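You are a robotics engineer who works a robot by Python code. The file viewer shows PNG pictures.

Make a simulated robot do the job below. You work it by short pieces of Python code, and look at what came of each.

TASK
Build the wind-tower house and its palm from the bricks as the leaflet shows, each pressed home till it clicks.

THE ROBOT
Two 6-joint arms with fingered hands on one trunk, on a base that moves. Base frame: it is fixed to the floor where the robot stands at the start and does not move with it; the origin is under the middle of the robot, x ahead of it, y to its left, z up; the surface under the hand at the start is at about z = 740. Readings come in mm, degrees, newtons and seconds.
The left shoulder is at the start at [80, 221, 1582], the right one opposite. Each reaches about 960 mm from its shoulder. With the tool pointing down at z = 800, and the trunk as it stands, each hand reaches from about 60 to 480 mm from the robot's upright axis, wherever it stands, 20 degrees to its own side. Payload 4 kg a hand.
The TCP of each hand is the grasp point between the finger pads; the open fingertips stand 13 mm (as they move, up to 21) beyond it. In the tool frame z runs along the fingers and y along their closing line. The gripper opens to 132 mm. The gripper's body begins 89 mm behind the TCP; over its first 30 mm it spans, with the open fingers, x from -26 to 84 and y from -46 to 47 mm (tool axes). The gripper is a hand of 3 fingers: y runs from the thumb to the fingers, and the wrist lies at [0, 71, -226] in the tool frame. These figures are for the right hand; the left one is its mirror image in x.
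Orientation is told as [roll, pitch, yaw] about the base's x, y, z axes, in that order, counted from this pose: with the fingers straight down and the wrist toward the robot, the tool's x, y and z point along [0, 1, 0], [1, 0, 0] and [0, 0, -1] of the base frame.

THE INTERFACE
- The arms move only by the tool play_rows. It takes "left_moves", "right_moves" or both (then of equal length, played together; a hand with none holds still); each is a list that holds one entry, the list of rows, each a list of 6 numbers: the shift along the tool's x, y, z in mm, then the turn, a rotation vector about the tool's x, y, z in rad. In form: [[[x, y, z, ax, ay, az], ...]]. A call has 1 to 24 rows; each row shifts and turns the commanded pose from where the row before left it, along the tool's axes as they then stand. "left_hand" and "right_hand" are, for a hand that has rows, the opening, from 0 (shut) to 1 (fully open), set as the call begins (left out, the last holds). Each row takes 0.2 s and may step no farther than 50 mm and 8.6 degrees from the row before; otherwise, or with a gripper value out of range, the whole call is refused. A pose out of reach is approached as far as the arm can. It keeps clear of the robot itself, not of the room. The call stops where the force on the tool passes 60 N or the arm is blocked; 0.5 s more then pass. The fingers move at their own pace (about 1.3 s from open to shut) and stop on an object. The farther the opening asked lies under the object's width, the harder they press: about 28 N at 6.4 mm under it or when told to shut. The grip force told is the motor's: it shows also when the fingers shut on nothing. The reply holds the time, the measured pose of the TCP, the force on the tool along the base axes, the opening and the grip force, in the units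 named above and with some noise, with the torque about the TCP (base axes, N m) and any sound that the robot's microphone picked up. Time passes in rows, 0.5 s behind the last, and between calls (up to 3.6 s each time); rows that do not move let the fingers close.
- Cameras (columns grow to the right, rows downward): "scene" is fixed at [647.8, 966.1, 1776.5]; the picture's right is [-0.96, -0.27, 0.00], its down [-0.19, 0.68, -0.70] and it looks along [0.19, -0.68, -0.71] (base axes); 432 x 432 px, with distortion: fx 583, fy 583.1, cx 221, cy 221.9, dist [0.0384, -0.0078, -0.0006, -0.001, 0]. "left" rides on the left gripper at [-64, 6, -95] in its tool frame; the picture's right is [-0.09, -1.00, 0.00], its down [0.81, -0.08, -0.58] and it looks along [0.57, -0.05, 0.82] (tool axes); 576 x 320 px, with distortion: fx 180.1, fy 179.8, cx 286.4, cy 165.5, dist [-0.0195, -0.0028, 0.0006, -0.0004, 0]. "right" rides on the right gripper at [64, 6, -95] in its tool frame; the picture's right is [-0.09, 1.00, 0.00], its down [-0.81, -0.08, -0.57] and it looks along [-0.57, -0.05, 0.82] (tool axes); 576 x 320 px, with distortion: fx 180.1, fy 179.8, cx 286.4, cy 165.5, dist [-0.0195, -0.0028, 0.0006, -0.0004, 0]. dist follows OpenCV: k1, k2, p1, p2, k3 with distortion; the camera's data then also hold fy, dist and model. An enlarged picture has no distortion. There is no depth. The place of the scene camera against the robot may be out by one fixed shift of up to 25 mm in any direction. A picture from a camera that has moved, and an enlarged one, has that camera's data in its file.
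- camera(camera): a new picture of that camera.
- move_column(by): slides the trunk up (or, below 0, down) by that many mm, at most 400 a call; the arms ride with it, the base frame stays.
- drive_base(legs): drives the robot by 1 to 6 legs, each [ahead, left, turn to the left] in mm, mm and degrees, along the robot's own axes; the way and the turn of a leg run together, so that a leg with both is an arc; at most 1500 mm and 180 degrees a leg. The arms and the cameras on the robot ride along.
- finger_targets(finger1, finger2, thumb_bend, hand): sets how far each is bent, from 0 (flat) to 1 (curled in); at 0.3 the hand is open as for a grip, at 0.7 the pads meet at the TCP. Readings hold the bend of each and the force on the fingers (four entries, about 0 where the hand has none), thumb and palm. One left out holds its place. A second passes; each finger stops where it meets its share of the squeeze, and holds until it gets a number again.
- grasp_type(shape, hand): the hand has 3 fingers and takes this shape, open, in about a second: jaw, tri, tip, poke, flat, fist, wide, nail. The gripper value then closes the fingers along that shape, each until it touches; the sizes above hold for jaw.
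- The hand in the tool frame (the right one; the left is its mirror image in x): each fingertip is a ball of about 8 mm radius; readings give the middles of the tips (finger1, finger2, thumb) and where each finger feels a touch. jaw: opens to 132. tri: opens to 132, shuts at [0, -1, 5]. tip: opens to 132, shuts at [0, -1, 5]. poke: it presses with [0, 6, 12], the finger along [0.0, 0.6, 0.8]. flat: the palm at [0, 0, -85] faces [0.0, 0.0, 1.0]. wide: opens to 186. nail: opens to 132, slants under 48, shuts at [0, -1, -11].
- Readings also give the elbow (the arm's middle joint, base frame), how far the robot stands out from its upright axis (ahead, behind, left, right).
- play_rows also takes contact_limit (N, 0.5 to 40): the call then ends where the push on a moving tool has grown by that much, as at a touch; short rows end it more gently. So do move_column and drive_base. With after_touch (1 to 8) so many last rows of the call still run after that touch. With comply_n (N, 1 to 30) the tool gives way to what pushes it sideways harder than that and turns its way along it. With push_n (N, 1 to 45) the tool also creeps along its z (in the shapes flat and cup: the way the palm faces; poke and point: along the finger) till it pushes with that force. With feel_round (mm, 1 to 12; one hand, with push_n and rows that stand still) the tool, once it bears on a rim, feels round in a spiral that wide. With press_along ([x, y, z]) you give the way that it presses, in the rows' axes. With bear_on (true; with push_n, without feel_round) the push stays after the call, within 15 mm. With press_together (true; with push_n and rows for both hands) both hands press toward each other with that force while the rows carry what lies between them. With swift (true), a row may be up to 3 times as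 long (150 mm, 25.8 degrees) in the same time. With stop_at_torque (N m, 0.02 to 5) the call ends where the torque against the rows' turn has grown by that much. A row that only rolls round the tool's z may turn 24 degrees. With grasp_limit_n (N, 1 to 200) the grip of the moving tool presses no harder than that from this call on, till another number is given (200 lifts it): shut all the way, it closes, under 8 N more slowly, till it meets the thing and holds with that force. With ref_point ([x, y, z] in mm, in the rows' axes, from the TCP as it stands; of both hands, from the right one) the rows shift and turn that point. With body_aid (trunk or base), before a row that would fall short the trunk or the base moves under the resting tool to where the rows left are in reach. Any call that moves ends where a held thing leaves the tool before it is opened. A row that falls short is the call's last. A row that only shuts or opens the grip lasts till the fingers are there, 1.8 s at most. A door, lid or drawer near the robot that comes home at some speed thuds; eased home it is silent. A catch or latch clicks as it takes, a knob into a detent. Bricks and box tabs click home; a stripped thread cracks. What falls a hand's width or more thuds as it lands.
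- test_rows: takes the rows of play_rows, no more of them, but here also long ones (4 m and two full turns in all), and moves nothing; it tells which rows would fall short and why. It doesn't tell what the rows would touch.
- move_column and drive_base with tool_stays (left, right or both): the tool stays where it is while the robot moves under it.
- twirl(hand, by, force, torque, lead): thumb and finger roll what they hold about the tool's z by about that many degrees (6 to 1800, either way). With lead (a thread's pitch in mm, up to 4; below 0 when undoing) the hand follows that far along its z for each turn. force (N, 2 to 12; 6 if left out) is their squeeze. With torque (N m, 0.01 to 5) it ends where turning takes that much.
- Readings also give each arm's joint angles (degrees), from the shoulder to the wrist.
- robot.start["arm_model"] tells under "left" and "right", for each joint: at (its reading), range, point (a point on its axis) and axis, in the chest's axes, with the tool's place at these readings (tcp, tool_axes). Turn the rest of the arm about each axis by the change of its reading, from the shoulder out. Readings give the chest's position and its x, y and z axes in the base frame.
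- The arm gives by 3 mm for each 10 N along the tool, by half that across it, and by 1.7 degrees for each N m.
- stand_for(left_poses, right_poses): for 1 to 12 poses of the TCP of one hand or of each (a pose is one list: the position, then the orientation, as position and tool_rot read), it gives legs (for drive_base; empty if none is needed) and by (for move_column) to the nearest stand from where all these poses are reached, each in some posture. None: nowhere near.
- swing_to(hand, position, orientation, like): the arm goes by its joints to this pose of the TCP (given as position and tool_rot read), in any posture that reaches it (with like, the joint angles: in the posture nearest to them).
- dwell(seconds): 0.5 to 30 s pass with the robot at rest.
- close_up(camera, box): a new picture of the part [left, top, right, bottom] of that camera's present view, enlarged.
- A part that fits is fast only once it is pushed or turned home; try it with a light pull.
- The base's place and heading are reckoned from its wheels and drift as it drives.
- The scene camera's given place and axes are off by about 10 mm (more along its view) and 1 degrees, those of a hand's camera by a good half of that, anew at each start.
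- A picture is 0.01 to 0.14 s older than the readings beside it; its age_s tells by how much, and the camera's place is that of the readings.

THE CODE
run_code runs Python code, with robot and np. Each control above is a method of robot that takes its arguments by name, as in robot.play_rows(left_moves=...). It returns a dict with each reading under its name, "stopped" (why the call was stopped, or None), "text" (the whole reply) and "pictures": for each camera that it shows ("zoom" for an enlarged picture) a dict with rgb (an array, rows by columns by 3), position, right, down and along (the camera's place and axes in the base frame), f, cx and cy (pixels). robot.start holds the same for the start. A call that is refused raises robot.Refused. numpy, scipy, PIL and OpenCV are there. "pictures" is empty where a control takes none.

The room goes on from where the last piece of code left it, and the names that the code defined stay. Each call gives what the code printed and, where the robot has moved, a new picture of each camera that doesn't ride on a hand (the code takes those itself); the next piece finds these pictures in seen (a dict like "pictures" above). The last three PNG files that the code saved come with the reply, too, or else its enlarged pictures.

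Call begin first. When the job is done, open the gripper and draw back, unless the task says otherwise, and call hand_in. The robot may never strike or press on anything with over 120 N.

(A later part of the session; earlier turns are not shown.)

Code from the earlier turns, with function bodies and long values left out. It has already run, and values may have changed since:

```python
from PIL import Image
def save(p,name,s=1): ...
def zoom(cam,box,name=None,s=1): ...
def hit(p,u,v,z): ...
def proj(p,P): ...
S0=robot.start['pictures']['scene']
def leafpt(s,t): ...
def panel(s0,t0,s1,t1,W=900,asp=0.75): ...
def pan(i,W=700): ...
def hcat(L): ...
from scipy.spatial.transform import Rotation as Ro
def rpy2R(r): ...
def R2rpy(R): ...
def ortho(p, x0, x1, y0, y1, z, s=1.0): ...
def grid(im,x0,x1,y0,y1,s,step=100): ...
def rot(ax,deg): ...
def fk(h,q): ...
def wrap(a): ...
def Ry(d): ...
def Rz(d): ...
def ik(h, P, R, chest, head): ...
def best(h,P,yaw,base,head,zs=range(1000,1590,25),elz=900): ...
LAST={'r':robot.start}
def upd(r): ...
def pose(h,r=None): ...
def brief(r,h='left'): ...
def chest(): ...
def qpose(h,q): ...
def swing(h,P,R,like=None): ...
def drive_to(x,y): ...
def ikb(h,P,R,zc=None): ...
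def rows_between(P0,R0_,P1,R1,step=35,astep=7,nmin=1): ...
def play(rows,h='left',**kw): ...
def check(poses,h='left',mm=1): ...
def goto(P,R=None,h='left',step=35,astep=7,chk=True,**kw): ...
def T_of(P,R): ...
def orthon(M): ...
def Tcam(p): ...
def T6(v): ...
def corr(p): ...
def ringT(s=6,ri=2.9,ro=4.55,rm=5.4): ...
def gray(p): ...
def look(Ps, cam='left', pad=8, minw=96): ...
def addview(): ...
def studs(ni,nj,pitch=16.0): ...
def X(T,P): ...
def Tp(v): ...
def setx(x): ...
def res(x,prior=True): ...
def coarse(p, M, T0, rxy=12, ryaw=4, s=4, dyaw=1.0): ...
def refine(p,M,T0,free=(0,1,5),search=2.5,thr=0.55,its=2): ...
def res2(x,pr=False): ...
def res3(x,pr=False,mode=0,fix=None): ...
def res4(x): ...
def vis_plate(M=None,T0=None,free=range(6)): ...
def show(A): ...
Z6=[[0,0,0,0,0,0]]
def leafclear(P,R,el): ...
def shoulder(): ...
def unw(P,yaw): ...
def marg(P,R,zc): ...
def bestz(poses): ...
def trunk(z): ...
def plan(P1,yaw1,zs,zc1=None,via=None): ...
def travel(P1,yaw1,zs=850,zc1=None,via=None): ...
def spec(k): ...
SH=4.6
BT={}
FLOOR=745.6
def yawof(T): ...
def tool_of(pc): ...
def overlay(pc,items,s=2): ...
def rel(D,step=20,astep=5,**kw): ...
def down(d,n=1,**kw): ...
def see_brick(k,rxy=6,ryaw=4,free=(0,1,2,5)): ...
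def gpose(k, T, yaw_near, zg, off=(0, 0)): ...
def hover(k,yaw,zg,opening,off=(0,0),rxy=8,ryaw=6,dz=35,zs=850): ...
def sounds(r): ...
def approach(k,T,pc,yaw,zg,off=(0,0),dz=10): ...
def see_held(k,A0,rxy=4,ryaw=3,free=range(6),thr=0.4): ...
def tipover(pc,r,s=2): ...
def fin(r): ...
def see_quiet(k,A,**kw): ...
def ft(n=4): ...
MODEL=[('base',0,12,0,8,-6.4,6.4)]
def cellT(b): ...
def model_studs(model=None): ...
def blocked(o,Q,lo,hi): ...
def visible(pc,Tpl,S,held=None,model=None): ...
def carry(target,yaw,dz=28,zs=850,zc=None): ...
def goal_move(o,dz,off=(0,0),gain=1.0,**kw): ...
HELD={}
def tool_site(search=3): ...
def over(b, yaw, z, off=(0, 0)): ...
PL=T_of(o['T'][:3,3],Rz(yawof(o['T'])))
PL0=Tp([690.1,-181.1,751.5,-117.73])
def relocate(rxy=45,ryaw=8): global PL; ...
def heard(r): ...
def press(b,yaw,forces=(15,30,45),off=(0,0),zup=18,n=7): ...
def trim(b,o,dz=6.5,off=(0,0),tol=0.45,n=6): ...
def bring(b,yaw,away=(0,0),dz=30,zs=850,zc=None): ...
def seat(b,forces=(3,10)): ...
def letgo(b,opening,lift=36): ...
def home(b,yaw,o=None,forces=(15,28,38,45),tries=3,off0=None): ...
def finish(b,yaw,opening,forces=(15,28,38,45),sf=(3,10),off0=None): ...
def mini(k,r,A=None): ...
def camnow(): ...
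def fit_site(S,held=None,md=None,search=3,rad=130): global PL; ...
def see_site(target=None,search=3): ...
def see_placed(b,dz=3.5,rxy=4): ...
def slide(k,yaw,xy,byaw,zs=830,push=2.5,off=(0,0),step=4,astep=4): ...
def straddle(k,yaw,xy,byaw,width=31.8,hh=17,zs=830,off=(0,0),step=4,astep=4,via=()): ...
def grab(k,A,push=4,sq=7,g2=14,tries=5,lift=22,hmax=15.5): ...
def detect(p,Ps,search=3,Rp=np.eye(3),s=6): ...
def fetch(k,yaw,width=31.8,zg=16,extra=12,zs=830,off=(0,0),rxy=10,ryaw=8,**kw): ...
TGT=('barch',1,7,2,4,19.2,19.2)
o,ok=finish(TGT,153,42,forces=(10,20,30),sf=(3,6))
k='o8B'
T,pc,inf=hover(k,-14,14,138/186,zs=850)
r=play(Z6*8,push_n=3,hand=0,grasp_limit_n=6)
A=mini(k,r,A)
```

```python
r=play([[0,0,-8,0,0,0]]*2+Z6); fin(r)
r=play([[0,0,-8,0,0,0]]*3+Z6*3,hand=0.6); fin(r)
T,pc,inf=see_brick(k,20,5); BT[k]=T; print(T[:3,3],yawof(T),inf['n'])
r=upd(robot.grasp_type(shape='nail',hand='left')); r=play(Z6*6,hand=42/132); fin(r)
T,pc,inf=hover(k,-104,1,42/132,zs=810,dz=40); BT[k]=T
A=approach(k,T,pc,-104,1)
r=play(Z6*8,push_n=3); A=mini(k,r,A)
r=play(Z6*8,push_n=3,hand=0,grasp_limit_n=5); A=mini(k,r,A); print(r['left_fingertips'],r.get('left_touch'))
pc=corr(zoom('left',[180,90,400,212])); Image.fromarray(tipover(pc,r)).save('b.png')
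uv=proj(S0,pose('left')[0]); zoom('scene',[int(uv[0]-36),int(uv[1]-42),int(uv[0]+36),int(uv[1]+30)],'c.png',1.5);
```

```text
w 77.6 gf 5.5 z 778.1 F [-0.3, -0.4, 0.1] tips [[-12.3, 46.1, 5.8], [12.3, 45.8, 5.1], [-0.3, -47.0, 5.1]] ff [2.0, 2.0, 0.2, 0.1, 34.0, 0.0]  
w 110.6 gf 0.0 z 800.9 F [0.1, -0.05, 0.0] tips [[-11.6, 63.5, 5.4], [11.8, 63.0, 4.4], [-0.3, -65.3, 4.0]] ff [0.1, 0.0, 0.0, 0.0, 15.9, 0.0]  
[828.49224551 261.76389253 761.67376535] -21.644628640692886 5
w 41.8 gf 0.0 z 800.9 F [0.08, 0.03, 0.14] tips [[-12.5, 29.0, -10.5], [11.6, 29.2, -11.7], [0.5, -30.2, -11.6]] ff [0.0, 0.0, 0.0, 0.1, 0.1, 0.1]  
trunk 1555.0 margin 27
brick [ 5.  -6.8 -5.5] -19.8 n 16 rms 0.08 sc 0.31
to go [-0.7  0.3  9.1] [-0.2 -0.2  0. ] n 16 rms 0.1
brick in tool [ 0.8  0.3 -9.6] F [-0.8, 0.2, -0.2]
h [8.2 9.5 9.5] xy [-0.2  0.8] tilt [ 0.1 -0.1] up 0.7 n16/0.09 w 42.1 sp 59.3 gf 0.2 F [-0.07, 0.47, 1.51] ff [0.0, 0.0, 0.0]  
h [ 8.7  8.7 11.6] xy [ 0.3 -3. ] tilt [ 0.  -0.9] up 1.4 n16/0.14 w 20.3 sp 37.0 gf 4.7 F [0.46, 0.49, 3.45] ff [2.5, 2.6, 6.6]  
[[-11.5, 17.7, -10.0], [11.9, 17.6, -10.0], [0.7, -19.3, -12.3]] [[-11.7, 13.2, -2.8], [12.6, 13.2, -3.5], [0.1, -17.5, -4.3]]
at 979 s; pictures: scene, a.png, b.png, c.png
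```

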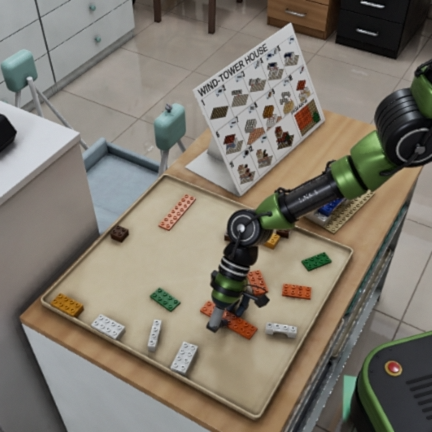

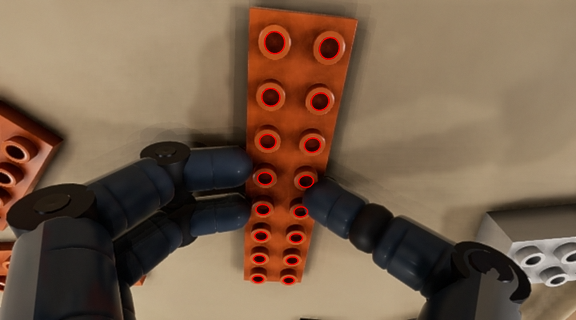

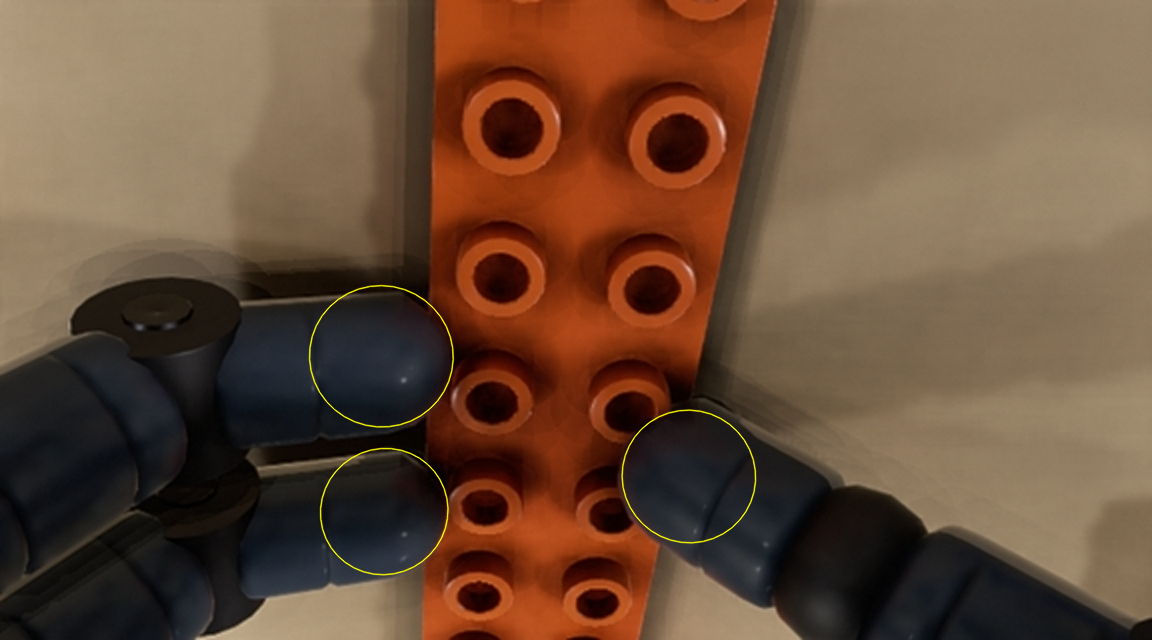

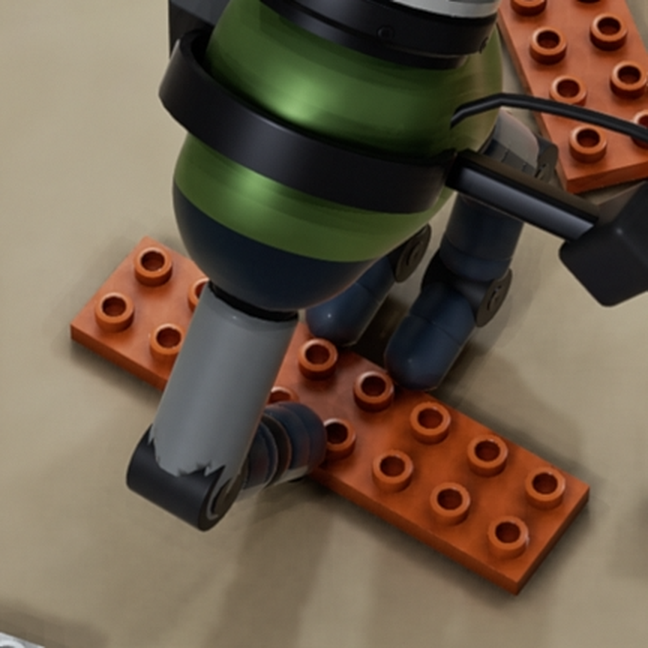

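```python
r=play([[0,0,-8,0,0,0]]+Z6*2); A=mini(k,r,A); print(r.get('left_touch'))
r=upd(robot.dwell(seconds=2)); A=mini(k,r,A)
r=play(Z6*4,hand=0,grasp_limit_n=8); A=mini(k,r,A); print(r.get('left_touch'))
```

```text
h [ 8.5  8.6 12.2] xy [ 0.3 -3.3] tilt [ 0. -2.] up 5.9 n16/0.16 w 19.7 sp 37.0 gf 4.6 F [-0.09, 0.03, -0.17] ff [2.1, 2.1, 4.8]  
[[-11.5, 12.7, -2.9], [12.2, 12.2, -2.4], [-0.2, -19.4, -3.5]]
h [ 8.8  8.8 11.8] xy [ 0.3 -2.7] tilt [-0. -1.] up 6.4 n16/0.17 w 20.1 sp 37.0 gf 5.1 F [0.02, 0.12, -0.02] ff [2.9, 3.0, 6.6]  
h [ 8.8  8.8 11.8] xy [ 0.3 -2.7] tilt [-0. -1.] up 6.4 n16/0.17 w 20.1 sp 37.0 gf 8.2 F [0.04, 0.09, -0.2] ff [3.8, 3.8, 8.1]  
[[-12.2, 13.3, -3.0], [12.0, 12.1, -3.4], [-0.1, -18.6, -3.0]]
at 983 s; pictures: scene, a.png
```

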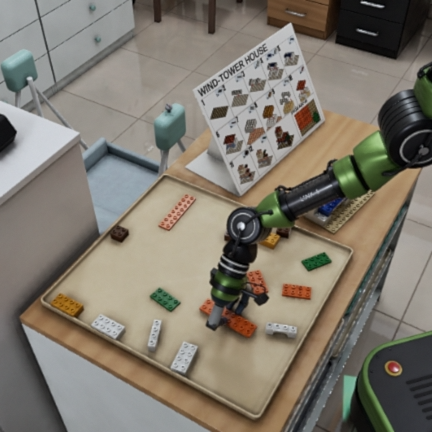

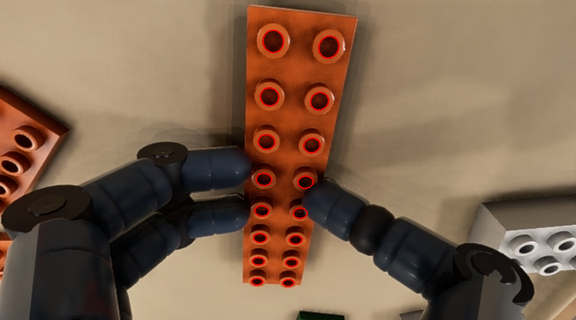

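```python
HELD.clear(); HELD.update(k=k,A=A)
r=down(-30,3)
TGT=('o8B',0,8,6,8,38.4,6.4)
o=bring(TGT,-26.5,dz=26,zs=835); brief(LAST['r'])
```

```text
off [-1.43 -1.68 25.98] rot [0.9 0.1 0. ] site 27/27 0.13 held 16 0.23 F [ 0.6  0.4 -0.1] ff 7.0 
off [ 0.12  0.76 19.95] rot [0.1 0.2 0. ] site 30/30 0.16 held 16 0.20 F [ 0.6  0.2 -0.5] ff 7.1 
off [ 0.05 -0.65  8.53] rot [0.2 0.2 0. ] site 29/29 0.14 held 16 0.20 F [-0.2 -0.2 -1.1] ff 7.1 
off [ 0.09 -0.61  6.67] rot [-0.2 -0.1  0. ] site 29/30 0.14 held 16 0.19 F [ 0.  -0.2 -0. ] ff 7.1 
off [-0.86  0.8   6.13] rot [-0.9 -0.1  0. ] site 31/31 0.14 held 16 0.16 F [ 0.1  0.2 -0.3] ff 8.5 
off [-0.15  0.57  6.93] rot [-0.2 -0.1  0. ] site 29/29 0.15 held 16 0.18 F [-0.2 -0.  -0.2] ff 8.5 
off [ 0.35 -0.06  7.08] rot [-0.2 -0.1  0. ] site 29/29 0.15 held 16 0.18 F [ 0.1 -0.2 -0.2] ff 8.4 
pos [718.4, -161.9, 791.0] rot [-0.4, 0.6, -26.7] F [0.5, 0.6, 0.1] w 20.1 gf 8.1 q [20.4, 18.4, 0.0, 43.1, 7.9, -101.3, 10.2]
at 998 s; pictures: scene, a.png
```

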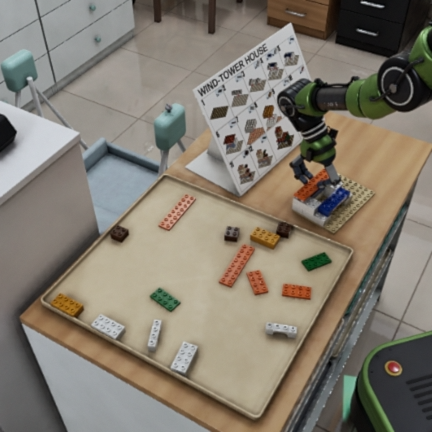

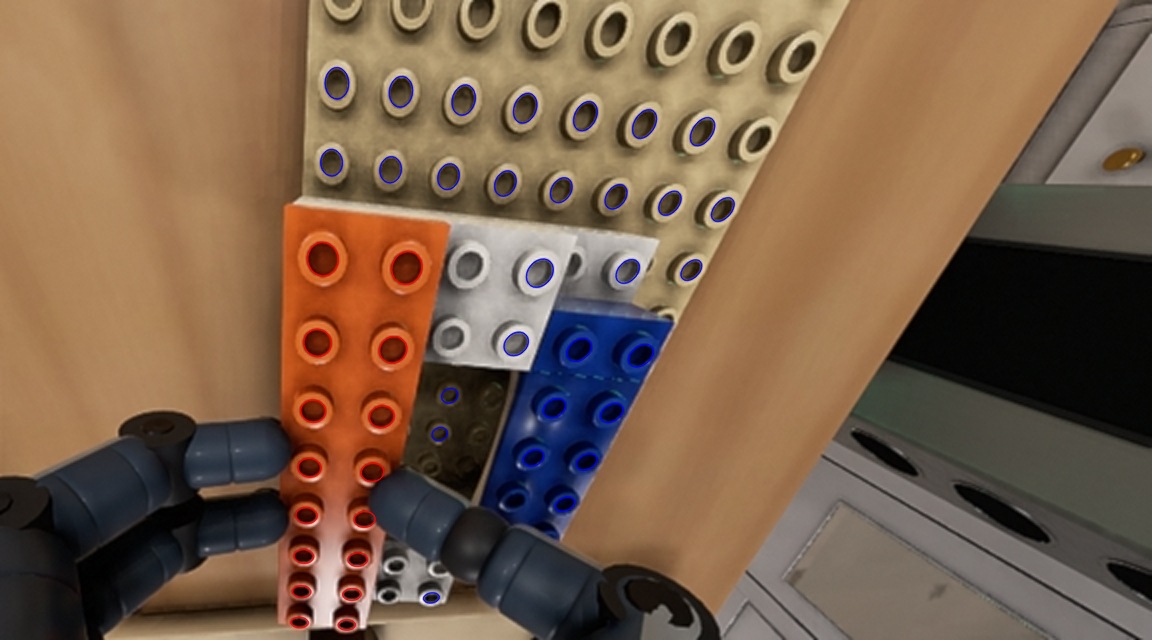

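```python
o,ok=seat(TGT,(3,))
if ok:
    o=letgo(TGT,44,lift=48)
```

```text
off [-0.07  0.05  3.61] rot [-0.4  0.1  0. ] site 32/32 0.16 held 16 0.16 F [0.1 0.4 1. ] ff 9.6 
  open F [-0.4, -0.6, -0.4] 
o8B lies off [0.01 0.09 3.79] rot [-0.54 -0.08  0.02] site 35/35 0.10 brick 16 0.05
at 1006 s; pictures: scene, a.png
```

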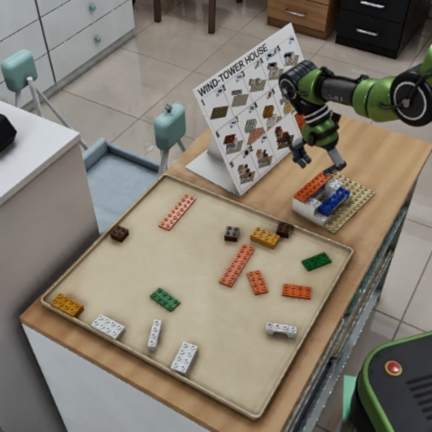

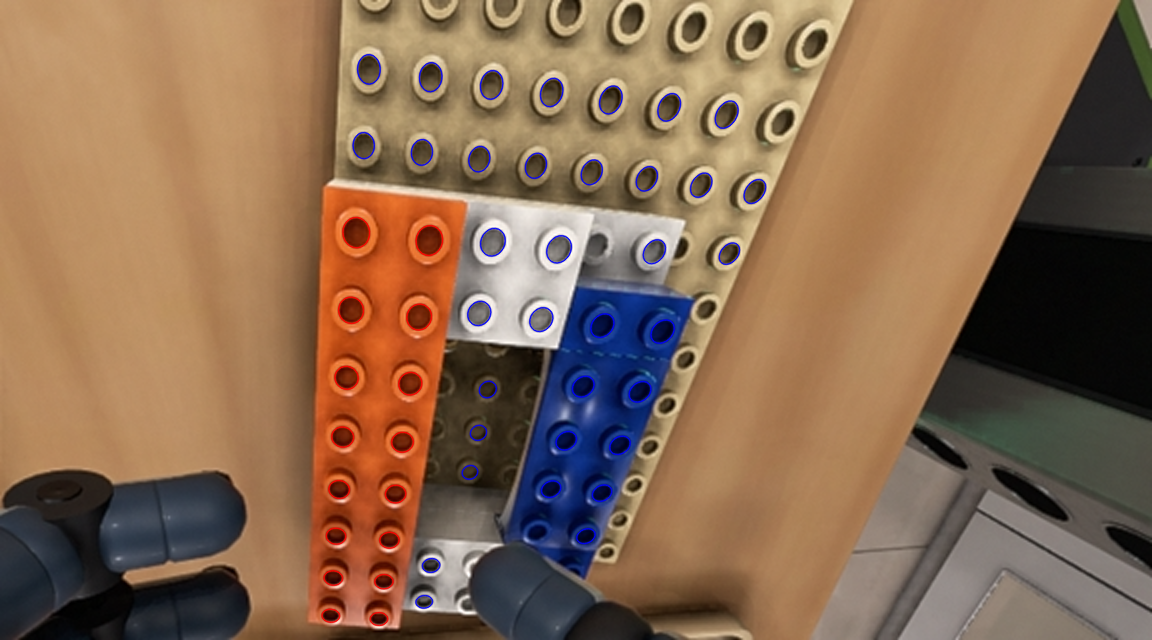

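```python
MODEL.append(TGT)
def jaw():
    if LAST['r']['left_shape']!='jaw':
        upd(robot.grasp_type(shape='jaw',hand='left')); play(Z6*3,hand=0.7)
jaw()
o,ok=home(TGT,-26.5,o,forces=(15,30,45),tries=4,off0=(0,0)); print(ok,PL[:3,3]-PL0[:3,3])
```

```text
press at [0. 0.]
  push 15 z 12.3 F [-0.1, 1.3, 13.3]  
  push 30 z 10.4 F [2.2, 3.1, 28.3]  
  push 45 z 7.4 F [2.4, 4.7, 43.6]  
o8B lies off [-0.02  0.94  1.82] rot [-6.71  0.01  0.03] site 38/39 0.11 brick 16 0.04
 press at [ 0.  -3.8]
  push 15 z 10.6 F [1.4, 1.8, 15.7]  
  push 30 z 10.0 F [1.4, 4.0, 29.6]  
  push 45 z 9.1 F [1.4, 4.9, 44.0]  
o8B lies off [-0.06  0.95  1.74] rot [-6.64  0.06  0.03] site 39/39 0.12 brick 16 0.04
 press at [ 0.  -3.8]
  push 15 z 14.8 F [0.7, 2.4, 14.5]  
  push 30 z 11.0 F [4.0, 2.7, 29.8]  
  push 45 z 8.7 F [5.6, 3.9, 43.3]  ['heard: click']
o8B lies off [-0.02 -0.16  0.23] rot [ 0.47 -0.06  0.02] site 40/40 0.12 brick 16 0.04
True [-31.36882635  14.18567479   0.41405808]
at 1054 s; pictures: scene, a.png
```

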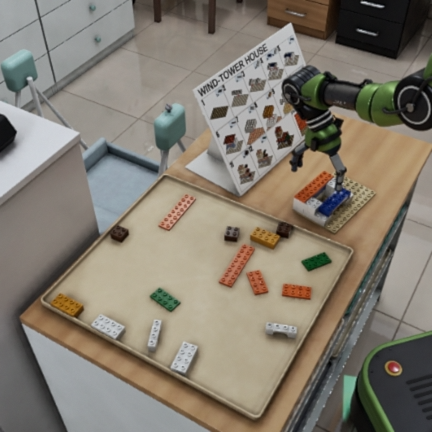

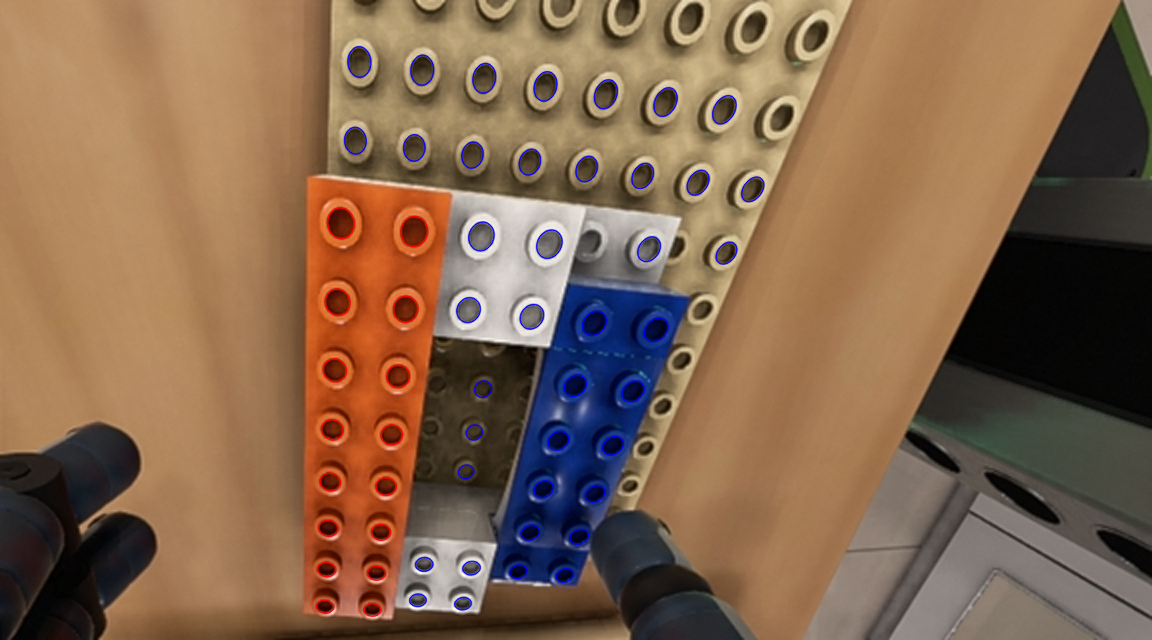

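```python
def fetch_nail(k,yaw,width=31.8,off=(0,0),extra=10,zs=840,sq=5,g2=8,rxy=10,ryaw=8):
    if LAST['r']['left_shape']!='nail': upd(robot.grasp_type(shape='nail',hand='left'))
    play(Z6*6,hand=(width+extra)/132)
    T,pc,inf=hover(k,yaw,1,(width+extra)/132,off=off,zs=zs,dz=42,rxy=rxy,ryaw=ryaw); assert inf['n']>=0.8*spec(k)[0]*spec(k)[1] and inf['rms']<0.9; BT[k]=T
    A=approach(k,T,pc,yaw,1,off=off)
    r=play(Z6*8,push_n=3); A=mini(k,r,A)
    r=play(Z6*8,push_n=3,hand=0,grasp_limit_n=sq); A=mini(k,r,A)
    for i in range(3):
        if r['left_finger forces'][4]>0.4*sq: break
        r=play(Z6*3,push_n=3); A=mini(k,r,A)
    r=play([[0,0,-8,0,0,0]]*2+Z6*2); A=mini(k,r,A); print(r.get('left_touch'))
    up=(T_of(*pose('left'))@A)[2,3]-spec(k)[2]-SH-FLOOR
    if r['stopped'] or up<8: print('NOT HELD'); return A,False
    r=play(Z6*4,hand=0,grasp_limit_n=g2); A=mini(k,r,A)
    HELD.clear(); HELD.update(k=k,A=A); r=down(-20,2); return A,True
P0,R_=pose('left'); r=goto(P0+[0,0,20])
print(yawof(BT['o8C']))
A,ok=fetch_nail('o8C',-12,off=(-16,0),zs=850)
```

```text
Traceback (most recent call last):
  File "code100", line 17, in <module>
    P0,R_=pose('left'); r=goto(P0+[0,0,20])
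                          ~~~~^^^^^^^^^^^^^
  File "code18", line 28, in goto
    if chk: check(poses,h)
            ~~~~~^^^^^^^^^
  File "code18", line 21, in check
    if m<mm or np.abs(q-qp).max()>45 or el[2]<860: raise RuntimeError('limit %s %s q %s from %s el %s'%(P.round(0),R2rpy(R).round(0),q.round(0),qp.round(0),el.round(0)))
                                                   ^^^^^^^^^^^^^^^^^^^^^^^^^^^^^^^^^^^^^^^^^^^^^^^^^^^^^^^^^^^^^^^^^^^^^^^^^^^^^^^^^^^^^^^^^^^^^^^^^^^^^^^^^^^^^^^^^^^^^^
RuntimeError: limit [ 713. -156.  850.] [ -0.  -0. -27.] q [  20.   11.    0.   64.    9. -115.   13.] from [  20.   12.    0.   60.    8. -111.   12.] el [ 524.   14. 1197.]
at 1054 s; pictures: none, as the robot has not moved
```

```python
print(yawof(BT['o8C']))
A,ok=fetch_nail('o8C',-12,off=(-16,0),zs=832)
```

```text
77.83838326168171
trunk 1495.0 margin -2
brick [-0.1 -0.2 -0.5] 78.0 n 16 rms 0.1 sc 0.64
to go [ 0.8  0.1 11.3] [ 0.1 -0.  -0.1] n 16 rms 0.2
brick in tool [ 15.2   1.1 -11.1] F [0.6, -0.2, -0.7]
h [ 8.4  8.  10.2] xy [15.5  1.5] tilt [-0.2 -0.4] up -0.1 n16/0.25 w 42.0 sp 59.4 gf 0.1 F [-0.65, 0.04, 1.78] ff [0.1, 0.0, 0.1]  
h [ 8.   9.  11.3] xy [15.6 -2.6] tilt [-0.2 -0.4] up -0.5 n16/0.22 w 21.5 sp 38.2 gf 5.1 F [0.65, -0.37, 3.28] ff [2.7, 2.6, 5.3]  
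h [ 7.7  8.7 11.4] xy [15.5 -3.1] tilt [-0.2 -2.2] up 13.8 n16/0.14 w 21.7 sp 38.5 gf 5.4 F [0.24, 0.24, 0.41] ff [2.1, 1.7, 4.3]  
[[-10.2, 12.7, -2.8], [12.6, 13.3, -3.0], [-2.1, -18.6, -3.7]]
h [ 7.9  8.6 11.7] xy [15.4 -3.2] tilt [-0.1 -3. ] up 13.8 n16/0.16 w 21.0 sp 38.5 gf 8.1 F [0.11, -0.01, -0.22] ff [3.5, 3.3, 7.5]
at 1076 s; pictures: scene, a.png
```

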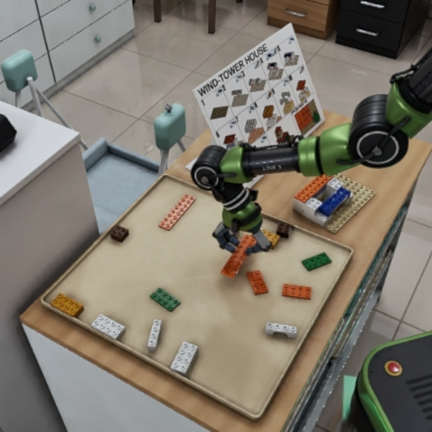

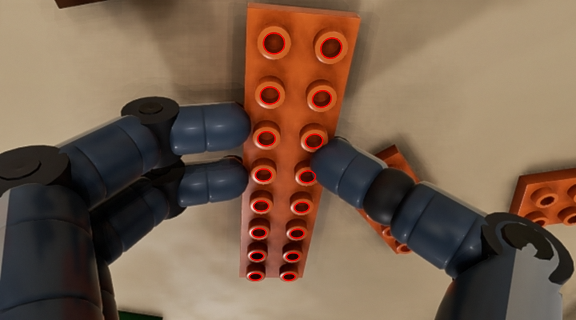

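```python
def bring(b,yaw,away=(0,0),dz=30,zs=850,zc=None,zt=6.5,tol=0.45,zm=9):
    r=carry(b,yaw,dz=dz,zs=zs,zc=zc); o=see_site(b); away=np.array(away,float)
    r=goal_move(o,dz-6,away*1.8,step=6); o=see_site(b)
    r=goal_move(o,max(zm,zt+2.5),away*1.3,step=5,contact_limit=4); 
    if r['stopped']: print('STOP',r['stopped'])
    o=see_site(b)
    return trim(b,o,dz=zt,off=away*0.25,tol=tol,n=8)
TGT=('o8C',0,8,4,6,38.4,6.4)
o=bring(TGT,153,away=(0,-1),dz=26,zs=840,zt=8.5,tol=0.35)
r=play(Z6*7,push_n=1.5); o=see_site(TGT); print(r['left_finger forces'],r.get('left_touch'))
```

```text
off [ 1.65  1.4  25.59] rot [-1.5  0.7  0.2] site 15/15 0.36 held 16 0.14 F [ 0.   0.1 -0.2] ff 6.6 
off [-0.17 -1.05 21.29] rot [0.1 0.1 0.1] site 12/12 0.28 held 16 0.14 F [ 0.2  0.9 -0.4] ff 6.6 
off [-0.32 -0.36 10.64] rot [-4.5  0.1  0.2] site 17/18 0.41 held 16 0.13 F [-0.4 -0.5  0.4] ff 7.0 
off [-0.19 -1.15  8.02] rot [ 0.9 -0.4 -0.3] site 22/22 0.39 held 16 0.15 F [-0.3  0.   0.1] ff 7.0 
off [ 0.27 -1.    8.98] rot [ 2.9 -0.1  0.2] site 21/21 0.38 held 16 0.14 F [ 0.1 -0.2  0.3] ff 8.0 
off [-0.45 -0.48  8.43] rot [ 1.1 -0.3  0.2] site 19/19 0.39 held 16 0.14 F [ 0.2  0.2 -0. ] ff 7.9 
off [-0.52 -0.6   9.23] rot [ 0.1  0.2 -0.3] site 20/21 0.35 held 16 0.14 F [ 0.2  0.1 -0.2] ff 7.8 
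off [ 0.   -0.18  8.37] rot [ 0.1  0.2 -0.2] site 21/21 0.38 held 16 0.14 F [-0.3  0.4 -0.3] ff 7.8 
off [-0.09 -0.67  5.27] rot [ 0.9  0.  -0.1] site 18/19 0.37 held 16 0.14 F [0.1 0.2 0.2] ff 9.6 
[4.4, 3.3, 0.1, 0.0, 9.6, 0.0] [[-11.7, 12.6, -3.4], [12.4, 12.3, -3.0], [0.1, -18.7, -2.8]]
at 1098 s; pictures: scene, a.png
```

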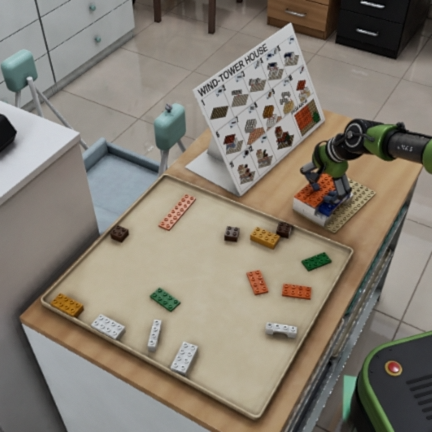

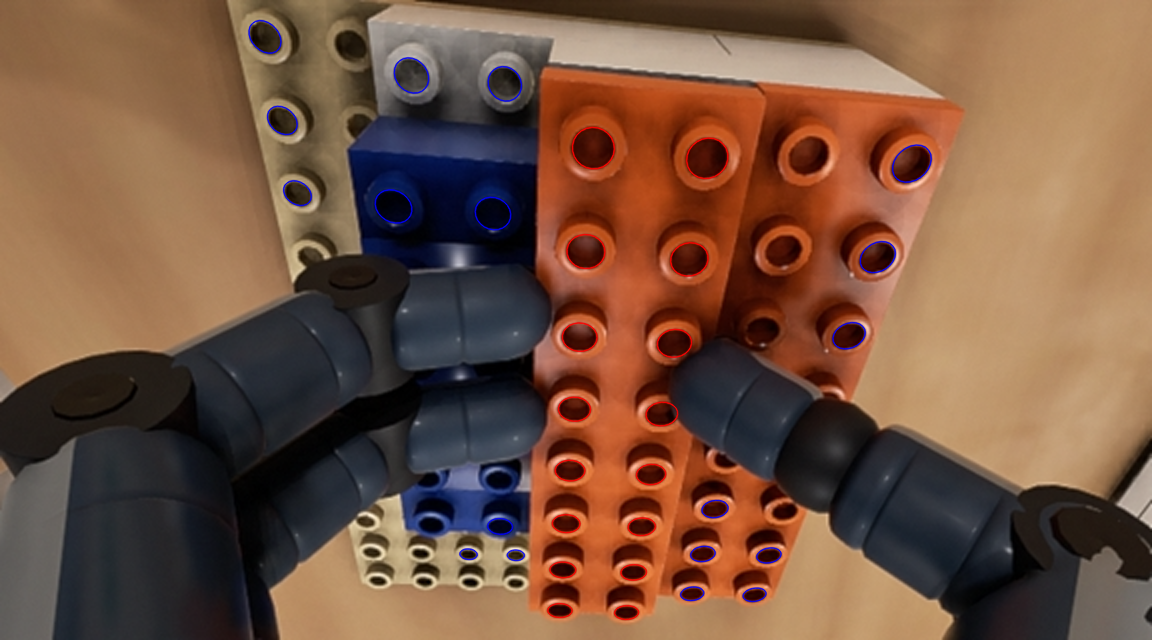

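```python
def nudge(o,di,dj,push=2.0,n=5):
    d=o['Tt'][:3,:3].T@np.array([di,dj,0.]); return play([[float(d[0]),float(d[1]),0,0,0,0]]+Z6*n,push_n=push)
r=nudge(o,-o['e'][0],-o['e'][1]); o=see_site(TGT); print(r['left_finger forces'])
```

```text
off [-0.14 -1.11  4.9 ] rot [ 1.4  0.1 -0.1] site 20/21 0.35 held 16 0.14 F [-0.2  1.1  1.3] ff 9.3 
[4.6, 3.5, 0.0, 0.0, 9.3, 0.0]
at 1099 s; pictures: scene, a.png
```

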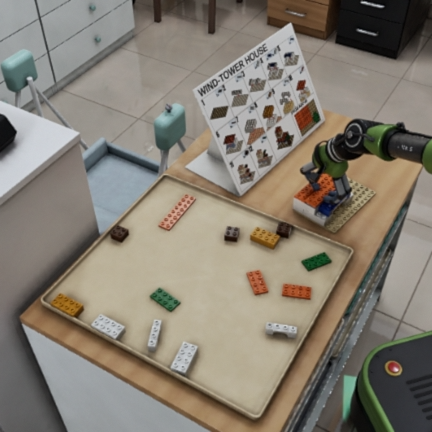

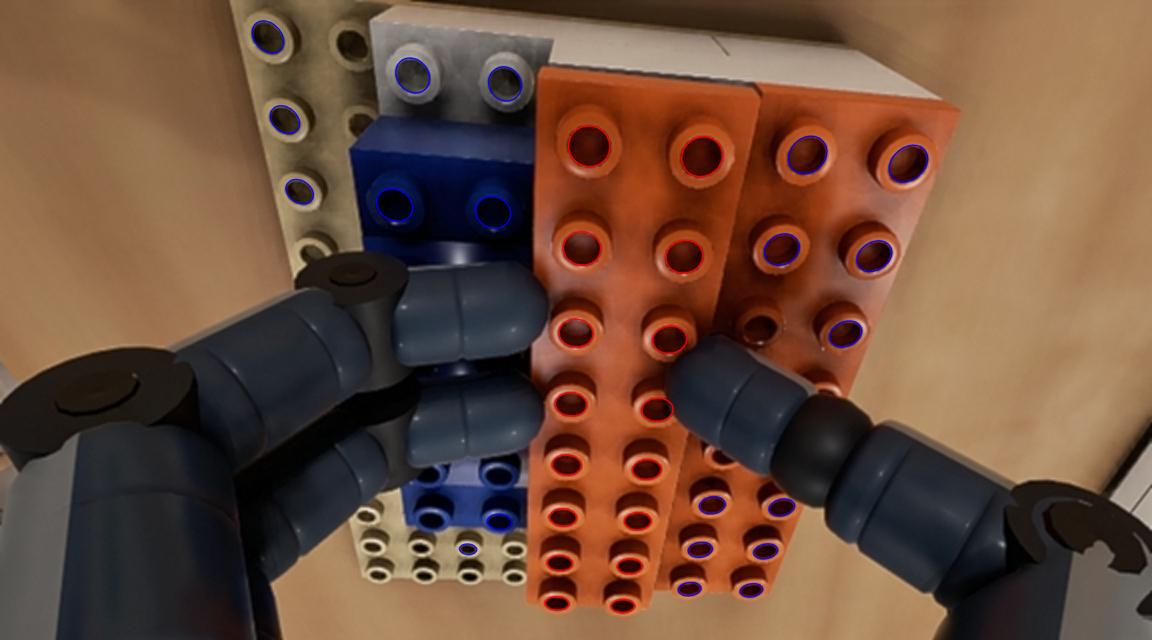

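```python
def goal_tilt(o,dz,roll,off=(0,0),gain=0.7):
    Tg=o['Tg'].copy(); Tg[:3,3]+=[off[0],off[1],dz]; Tg[:3,:3]=Ro.from_rotvec(np.radians([roll[0],roll[1],0])).as_matrix()@Tg[:3,:3]
    B=o['B']; Tg[:3,3]=B[:3,3]+gain*(Tg[:3,3]-B[:3,3]); Tg[:3,:3]=Ro.from_rotvec(gain*Ro.from_matrix(Tg[:3,:3]@B[:3,:3].T).as_rotvec()).as_matrix()@B[:3,:3]
    return rel(np.linalg.inv(o['Tt'])@Tg@np.linalg.inv(HELD['A']),step=3)
r=down(-2.5,2); o=see_site(TGT)
for it in range(7):
    r=goal_tilt(o,6.3,(3,0),off=(0,-0.6),gain=0.8); r=upd(robot.dwell(seconds=0.5)); o=see_site(TGT)
    if abs(o['e'][0])<0.35 and abs(o['e'][1]+0.6)<0.3 and 5.7<o['e'][2]<6.8 and abs(o['ro'][2])<0.25: break
```

```text
off [-0.67 -0.39  5.88] rot [ 1.4  0.1 -0.1] site 19/20 0.37 held 16 0.14 F [0.3 0.2 0.5] ff 7.8 
off [-0.03 -1.29  6.62] rot [ 2.4 -0.2 -0. ] site 21/22 0.37 held 16 0.14 F [ 0.   0.3 -0.3] ff 7.9 
off [-0.11 -1.42  6.27] rot [ 3.1 -0.3 -0.1] site 18/20 0.31 held 16 0.14 F [ 0.  -0.3 -0. ] ff 7.7 
off [-0.23  0.16  6.05] rot [1.5 0.4 0.1] site 21/22 0.33 held 16 0.14 F [-0.1  0.2 -0.2] ff 6.8 
off [ 0.57 -0.89  6.43] rot [2.9 0.4 0.1] site 22/22 0.37 held 16 0.13 F [ 0.8 -0.2 -0. ] ff 6.6 
off [-0.24 -0.28  5.87] rot [2.9 0.4 0.1] site 22/22 0.37 held 16 0.13 F [ 0.   0.  -0.2] ff 6.7 
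off [-0.2  -0.17  6.52] rot [ 2.8 -0.3  0.1] site 21/22 0.30 held 16 0.13 F [ 0.1  0.1 -0.1] ff 6.7 
off [-0.29 -0.41  6.13] rot [3.1 0.1 0.1] site 21/22 0.32 held 16 0.13 F [ 0.  -0.1  0.3] ff 6.6
at 1107 s; pictures: scene, a.png
```

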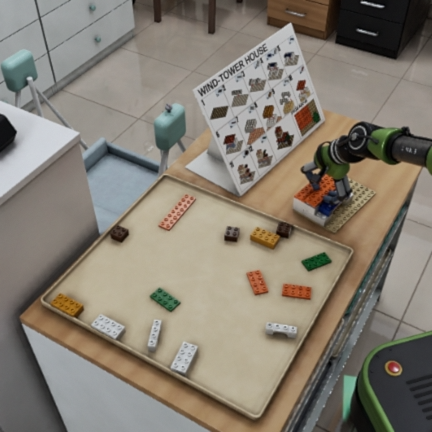

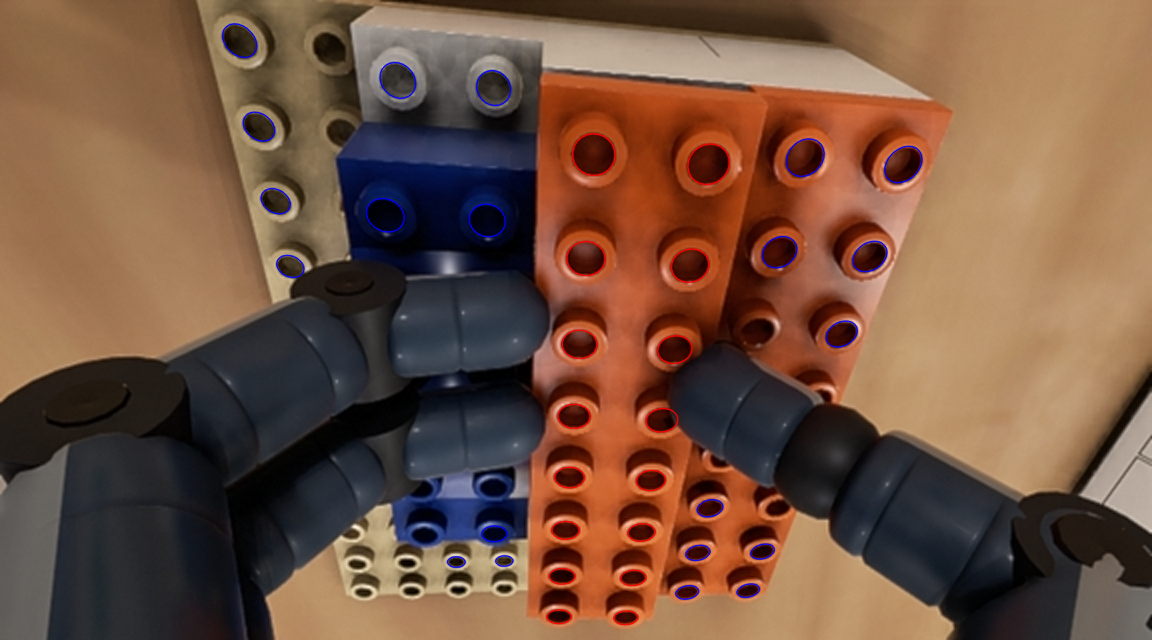

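```python
r=play(Z6*4,hand=28/132); fin(r); o=see_site(TGT)
r=play([[0,0,-3,0,0,0]]*4+[[0,0,-8,0,0,0]]*4); fin(r); HELD.clear()
o=see_placed(TGT)
```

```text
w 27.2 gf 0.0 z 788.9 F [-0.31, 0.03, 0.19] tips [[-11.0, 21.4, -9.5], [12.1, 22.6, -9.8], [0.3, -21.7, -12.1]] ff [0.1, 0.1, 0.0, 0.0, 1.4, 0.0]  
off [0.17 0.22 3.42] rot [-1.1  0.   0. ] site 22/23 0.31 held 16 0.12 F [-0.3  0.   0.2] ff 1.4 
w 28.0 gf 0.1 z 835.2 F [0.5, 0.4, -0.2] tips [[-11.0, 21.4, -9.5], [12.1, 22.6, -9.8], [-0.1, -22.7, -11.9]] ff [0.0, 0.1, 0.0, 0.0, 0.0, 0.0]  
o8C lies off [0.03 0.28 3.36] rot [-1.01  0.06  0.02] site 23/23 0.30 brick 16 0.02
at 1111 s; pictures: scene, a.png
```

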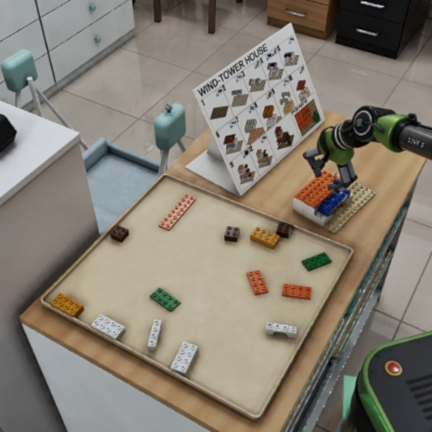

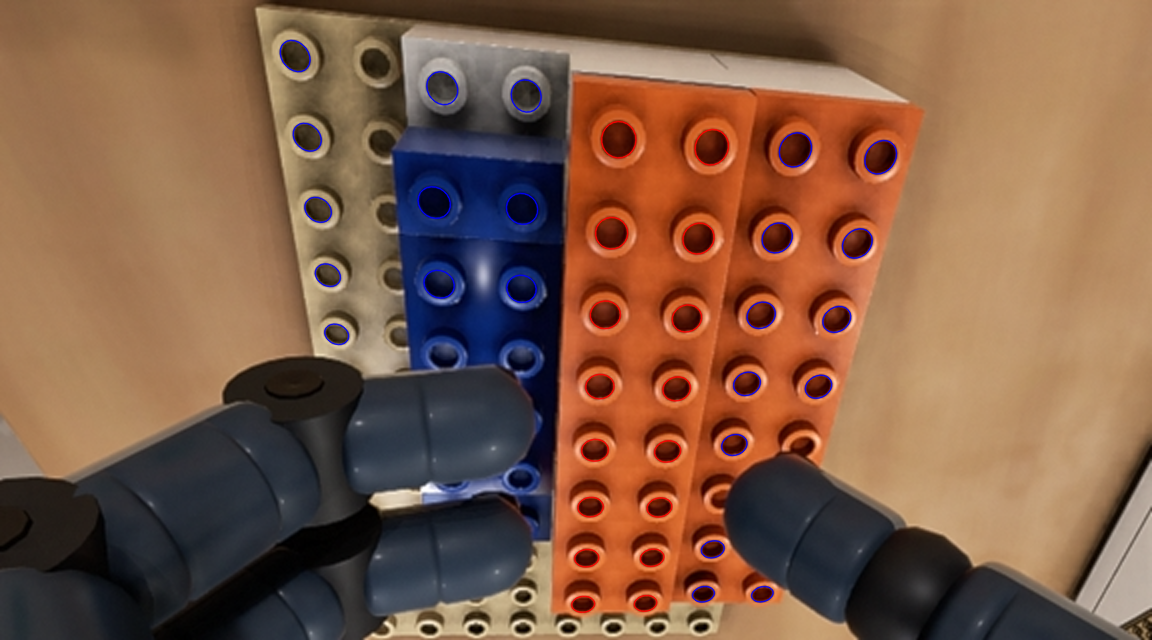

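```python
def home(b,yaw,o=None,forces=(15,28,38,45),tries=4,off0=None):
    _,i0,i1,j0,j1,z0,h=b; half=np.array([(i1-i0)*8,(j1-j0)*8]); jaw()
    for t in range(tries):
        ty=np.array([np.cos(np.radians(yaw-yawof(PL))),np.sin(np.radians(yaw-yawof(PL)))])
        off=-1.5*ty
        if t==0 and off0 is not None: off=np.array(off0,float)
        elif o is not None and t>0:
            up=np.radians(np.array([-o['ro'][1],o['ro'][0]]))*half   # rise of the +i and +j edges
            off=off+np.clip(up/0.6,-1,1)*np.maximum(half-9,0)*0.7*(np.abs(up)>0.15)
        print(' press at',off.round(1)); snd=press(b,yaw,forces=forces,off=off)
        r=play(Z6*6,hand=0.8); o=see_placed(b)
        if any('click' in s for s in snd): return o,True
    return o,False
MODEL.append(TGT)
o,ok=home(TGT,153,o,forces=(15,28,38)); print(ok,PL[:3,3]-PL0[:3,3])
o2=see_placed(MODEL[-2])
```

```text
press at [-0.   1.5]
  push 15 z 13.2 F [-2.0, 1.8, 15.7]  
  push 28 z 9.1 F [-2.0, 4.1, 27.1]  ['heard: click']
o8C lies off [ 0.    0.11 -0.03] rot [0.11 0.05 0.05] site 50/51 0.17 brick 16 0.08
True [-31.256749    12.60401679   0.04674972]
o8B lies off [ 0.04 -0.06 -0.05] rot [0.49 0.06 0.03] site 50/51 0.15 brick 16 0.03
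at 1130 s; pictures: scene, a.png
```

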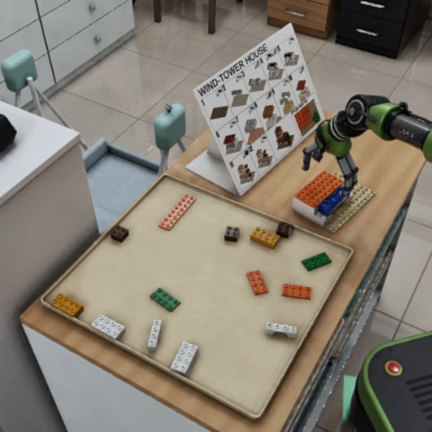

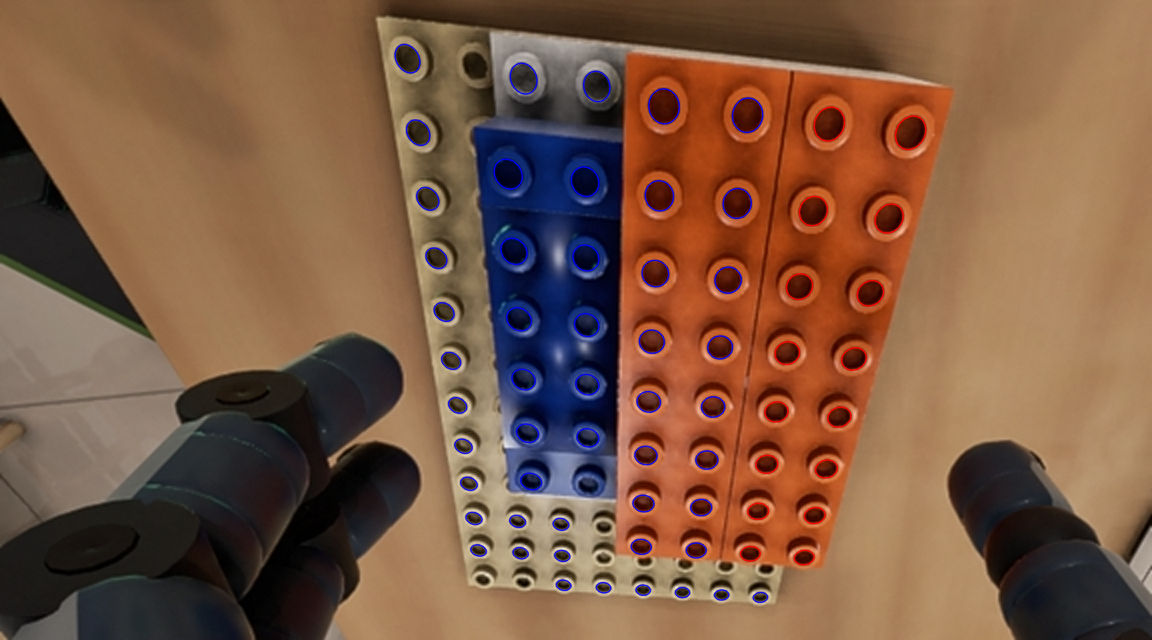

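```python
b=MODEL[-2]; snd=press(b,153,forces=(20,40),off=(0,3)); r=play(Z6*6,hand=0.8); o=see_placed(b); o=see_placed(MODEL[-1])
```

```text
push 20 z 8.1 F [-1.3, 3.5, 19.3]  
  push 40 z 8.9 F [-1.7, 7.8, 38.5]  
o8B lies off [-0.    0.08  0.34] rot [-0.02  0.17  0.04] site 32/32 0.13 brick 16 0.08
o8C lies off [-0.01  0.06 -0.01] rot [-0.02  0.32 -0.03] site 33/33 0.13 brick 16 0.08
at 1145 s; pictures: scene, a.png
```

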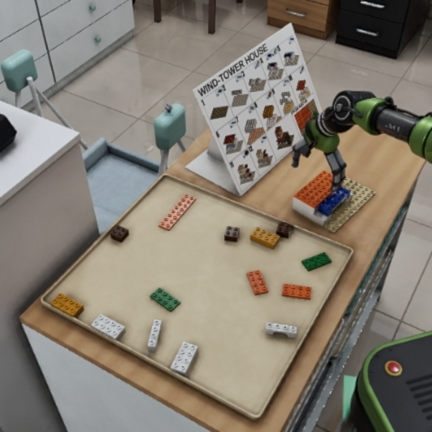

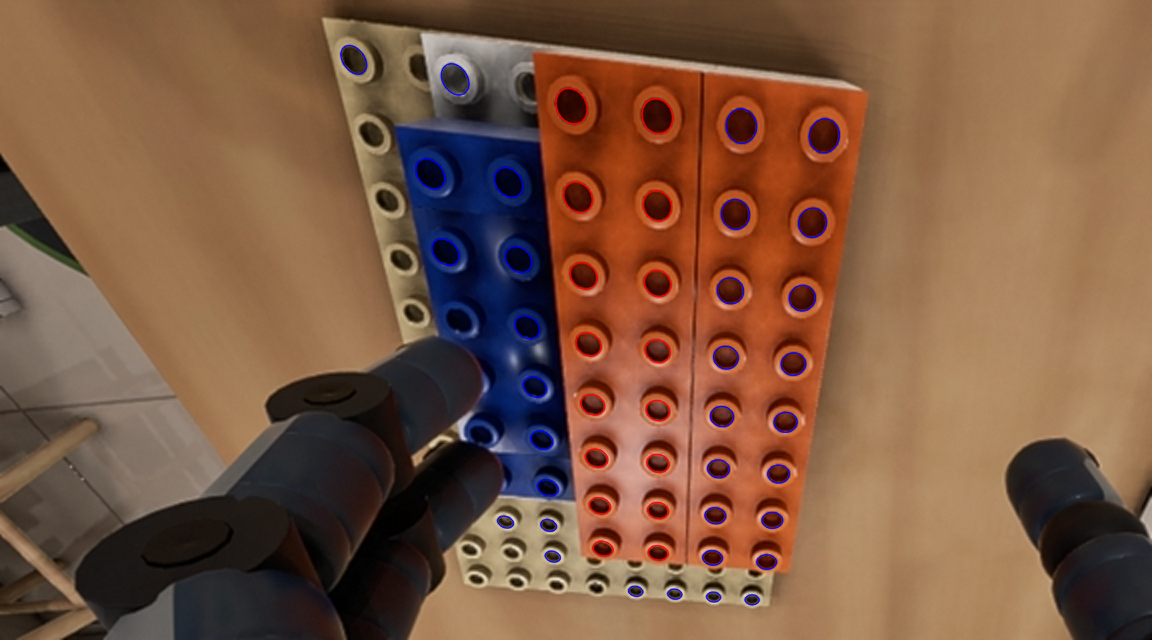

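```python
P=BT['o8A'][:3,3].copy(); print(P,yawof(BT['o8A']))
for yw in [-40,-30,-14,0,145,150,155,160,166,175,180,185,190]:
    R=rpy2R([0,0,yw]); zc,m=bestz([(np.r_[P[:2],742],R),(np.r_[P[:2],790],R)]); print(yw,zc,round(m,1))
```

```text
[1036.73113169  -24.43651174  756.6       ] 75.58602819601029
-40 1225.0 -12.6
-30 1210.0 -16.7
-14 1210.0 -17.8
0 1210.0 -17.5
145 1405.0 23.0
150 1405.0 23.0
155 1420.0 16.8
160 1435.0 9.7
166 1435.0 -0.9
175 1435.0 1.1
180 1435.0 9.9
185 1420.0 17.0
190 1405.0 23.3
at 1145 s; pictures: none, as the robot has not moved
```

```python
MIS=[0.0]
def gpose(k,T,yaw_near,zg,off=(0,0)):
    ni,nj,h=spec(k); a=yawof(T)+MIS[0]; yw=a+90*np.round(wrap(yaw_near-a)/90)
    P=X(T,[off[0],off[1],0]); P[2]=T[2,3]-h-SH+zg
    return T_of(P,rpy2R([0,0,yw]))
def square(A):
    A=A.copy(); a=yawof(A); A[:3,:3]=Rz(90*np.round(a/90)-a)@A[:3,:3]; return A
k='o8A'; MIS[0]=14.5
r=down(-20,2)
upd(robot.grasp_type(shape='nail',hand='left')); play(Z6*6,hand=47/132)
T,pc,inf=hover(k,180,1,47/132,zs=845,dz=42); assert inf['n']>=13; BT[k]=T
A=approach(k,T,pc,180,1); MIS[0]=0
r=play(Z6*8,push_n=3); A=mini(k,r,A)
r=play(Z6*10,push_n=3,hand=0,grasp_limit_n=5); A=mini(k,r,square(A))
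```

```text
trunk 1435.0 margin 9
brick [1.7 1.1 0.3] 75.3 n 16 rms 0.05 sc 0.7
to go [-0.4  0.4 10.5] [-0.1  0.   0.2] n 16 rms 0.09
brick in tool [  0.5  -0.2 -10.8] F [0.1, -0.4, -0.2]
h [7.8 8.6 9.6] xy [ 0.  -0.6] tilt [ 0.3 -0.3] up 0.1 n16/0.09 w 47.7 sp 64.2 gf 0.0 F [0.33, 0.15, 2.37] ff [0.0, 0.0, 0.1]  
h [ 8.6  8.2 10.8] xy [ 0.8 -2.9] tilt [ 0.3 -0.1] up 0.0 n16/0.11 w 22.3 sp 39.7 gf 5.5 F [0.25, -0.52, 3.09] ff [1.8, 3.1, 5.9]
at 1165 s; pictures: scene, a.png
```

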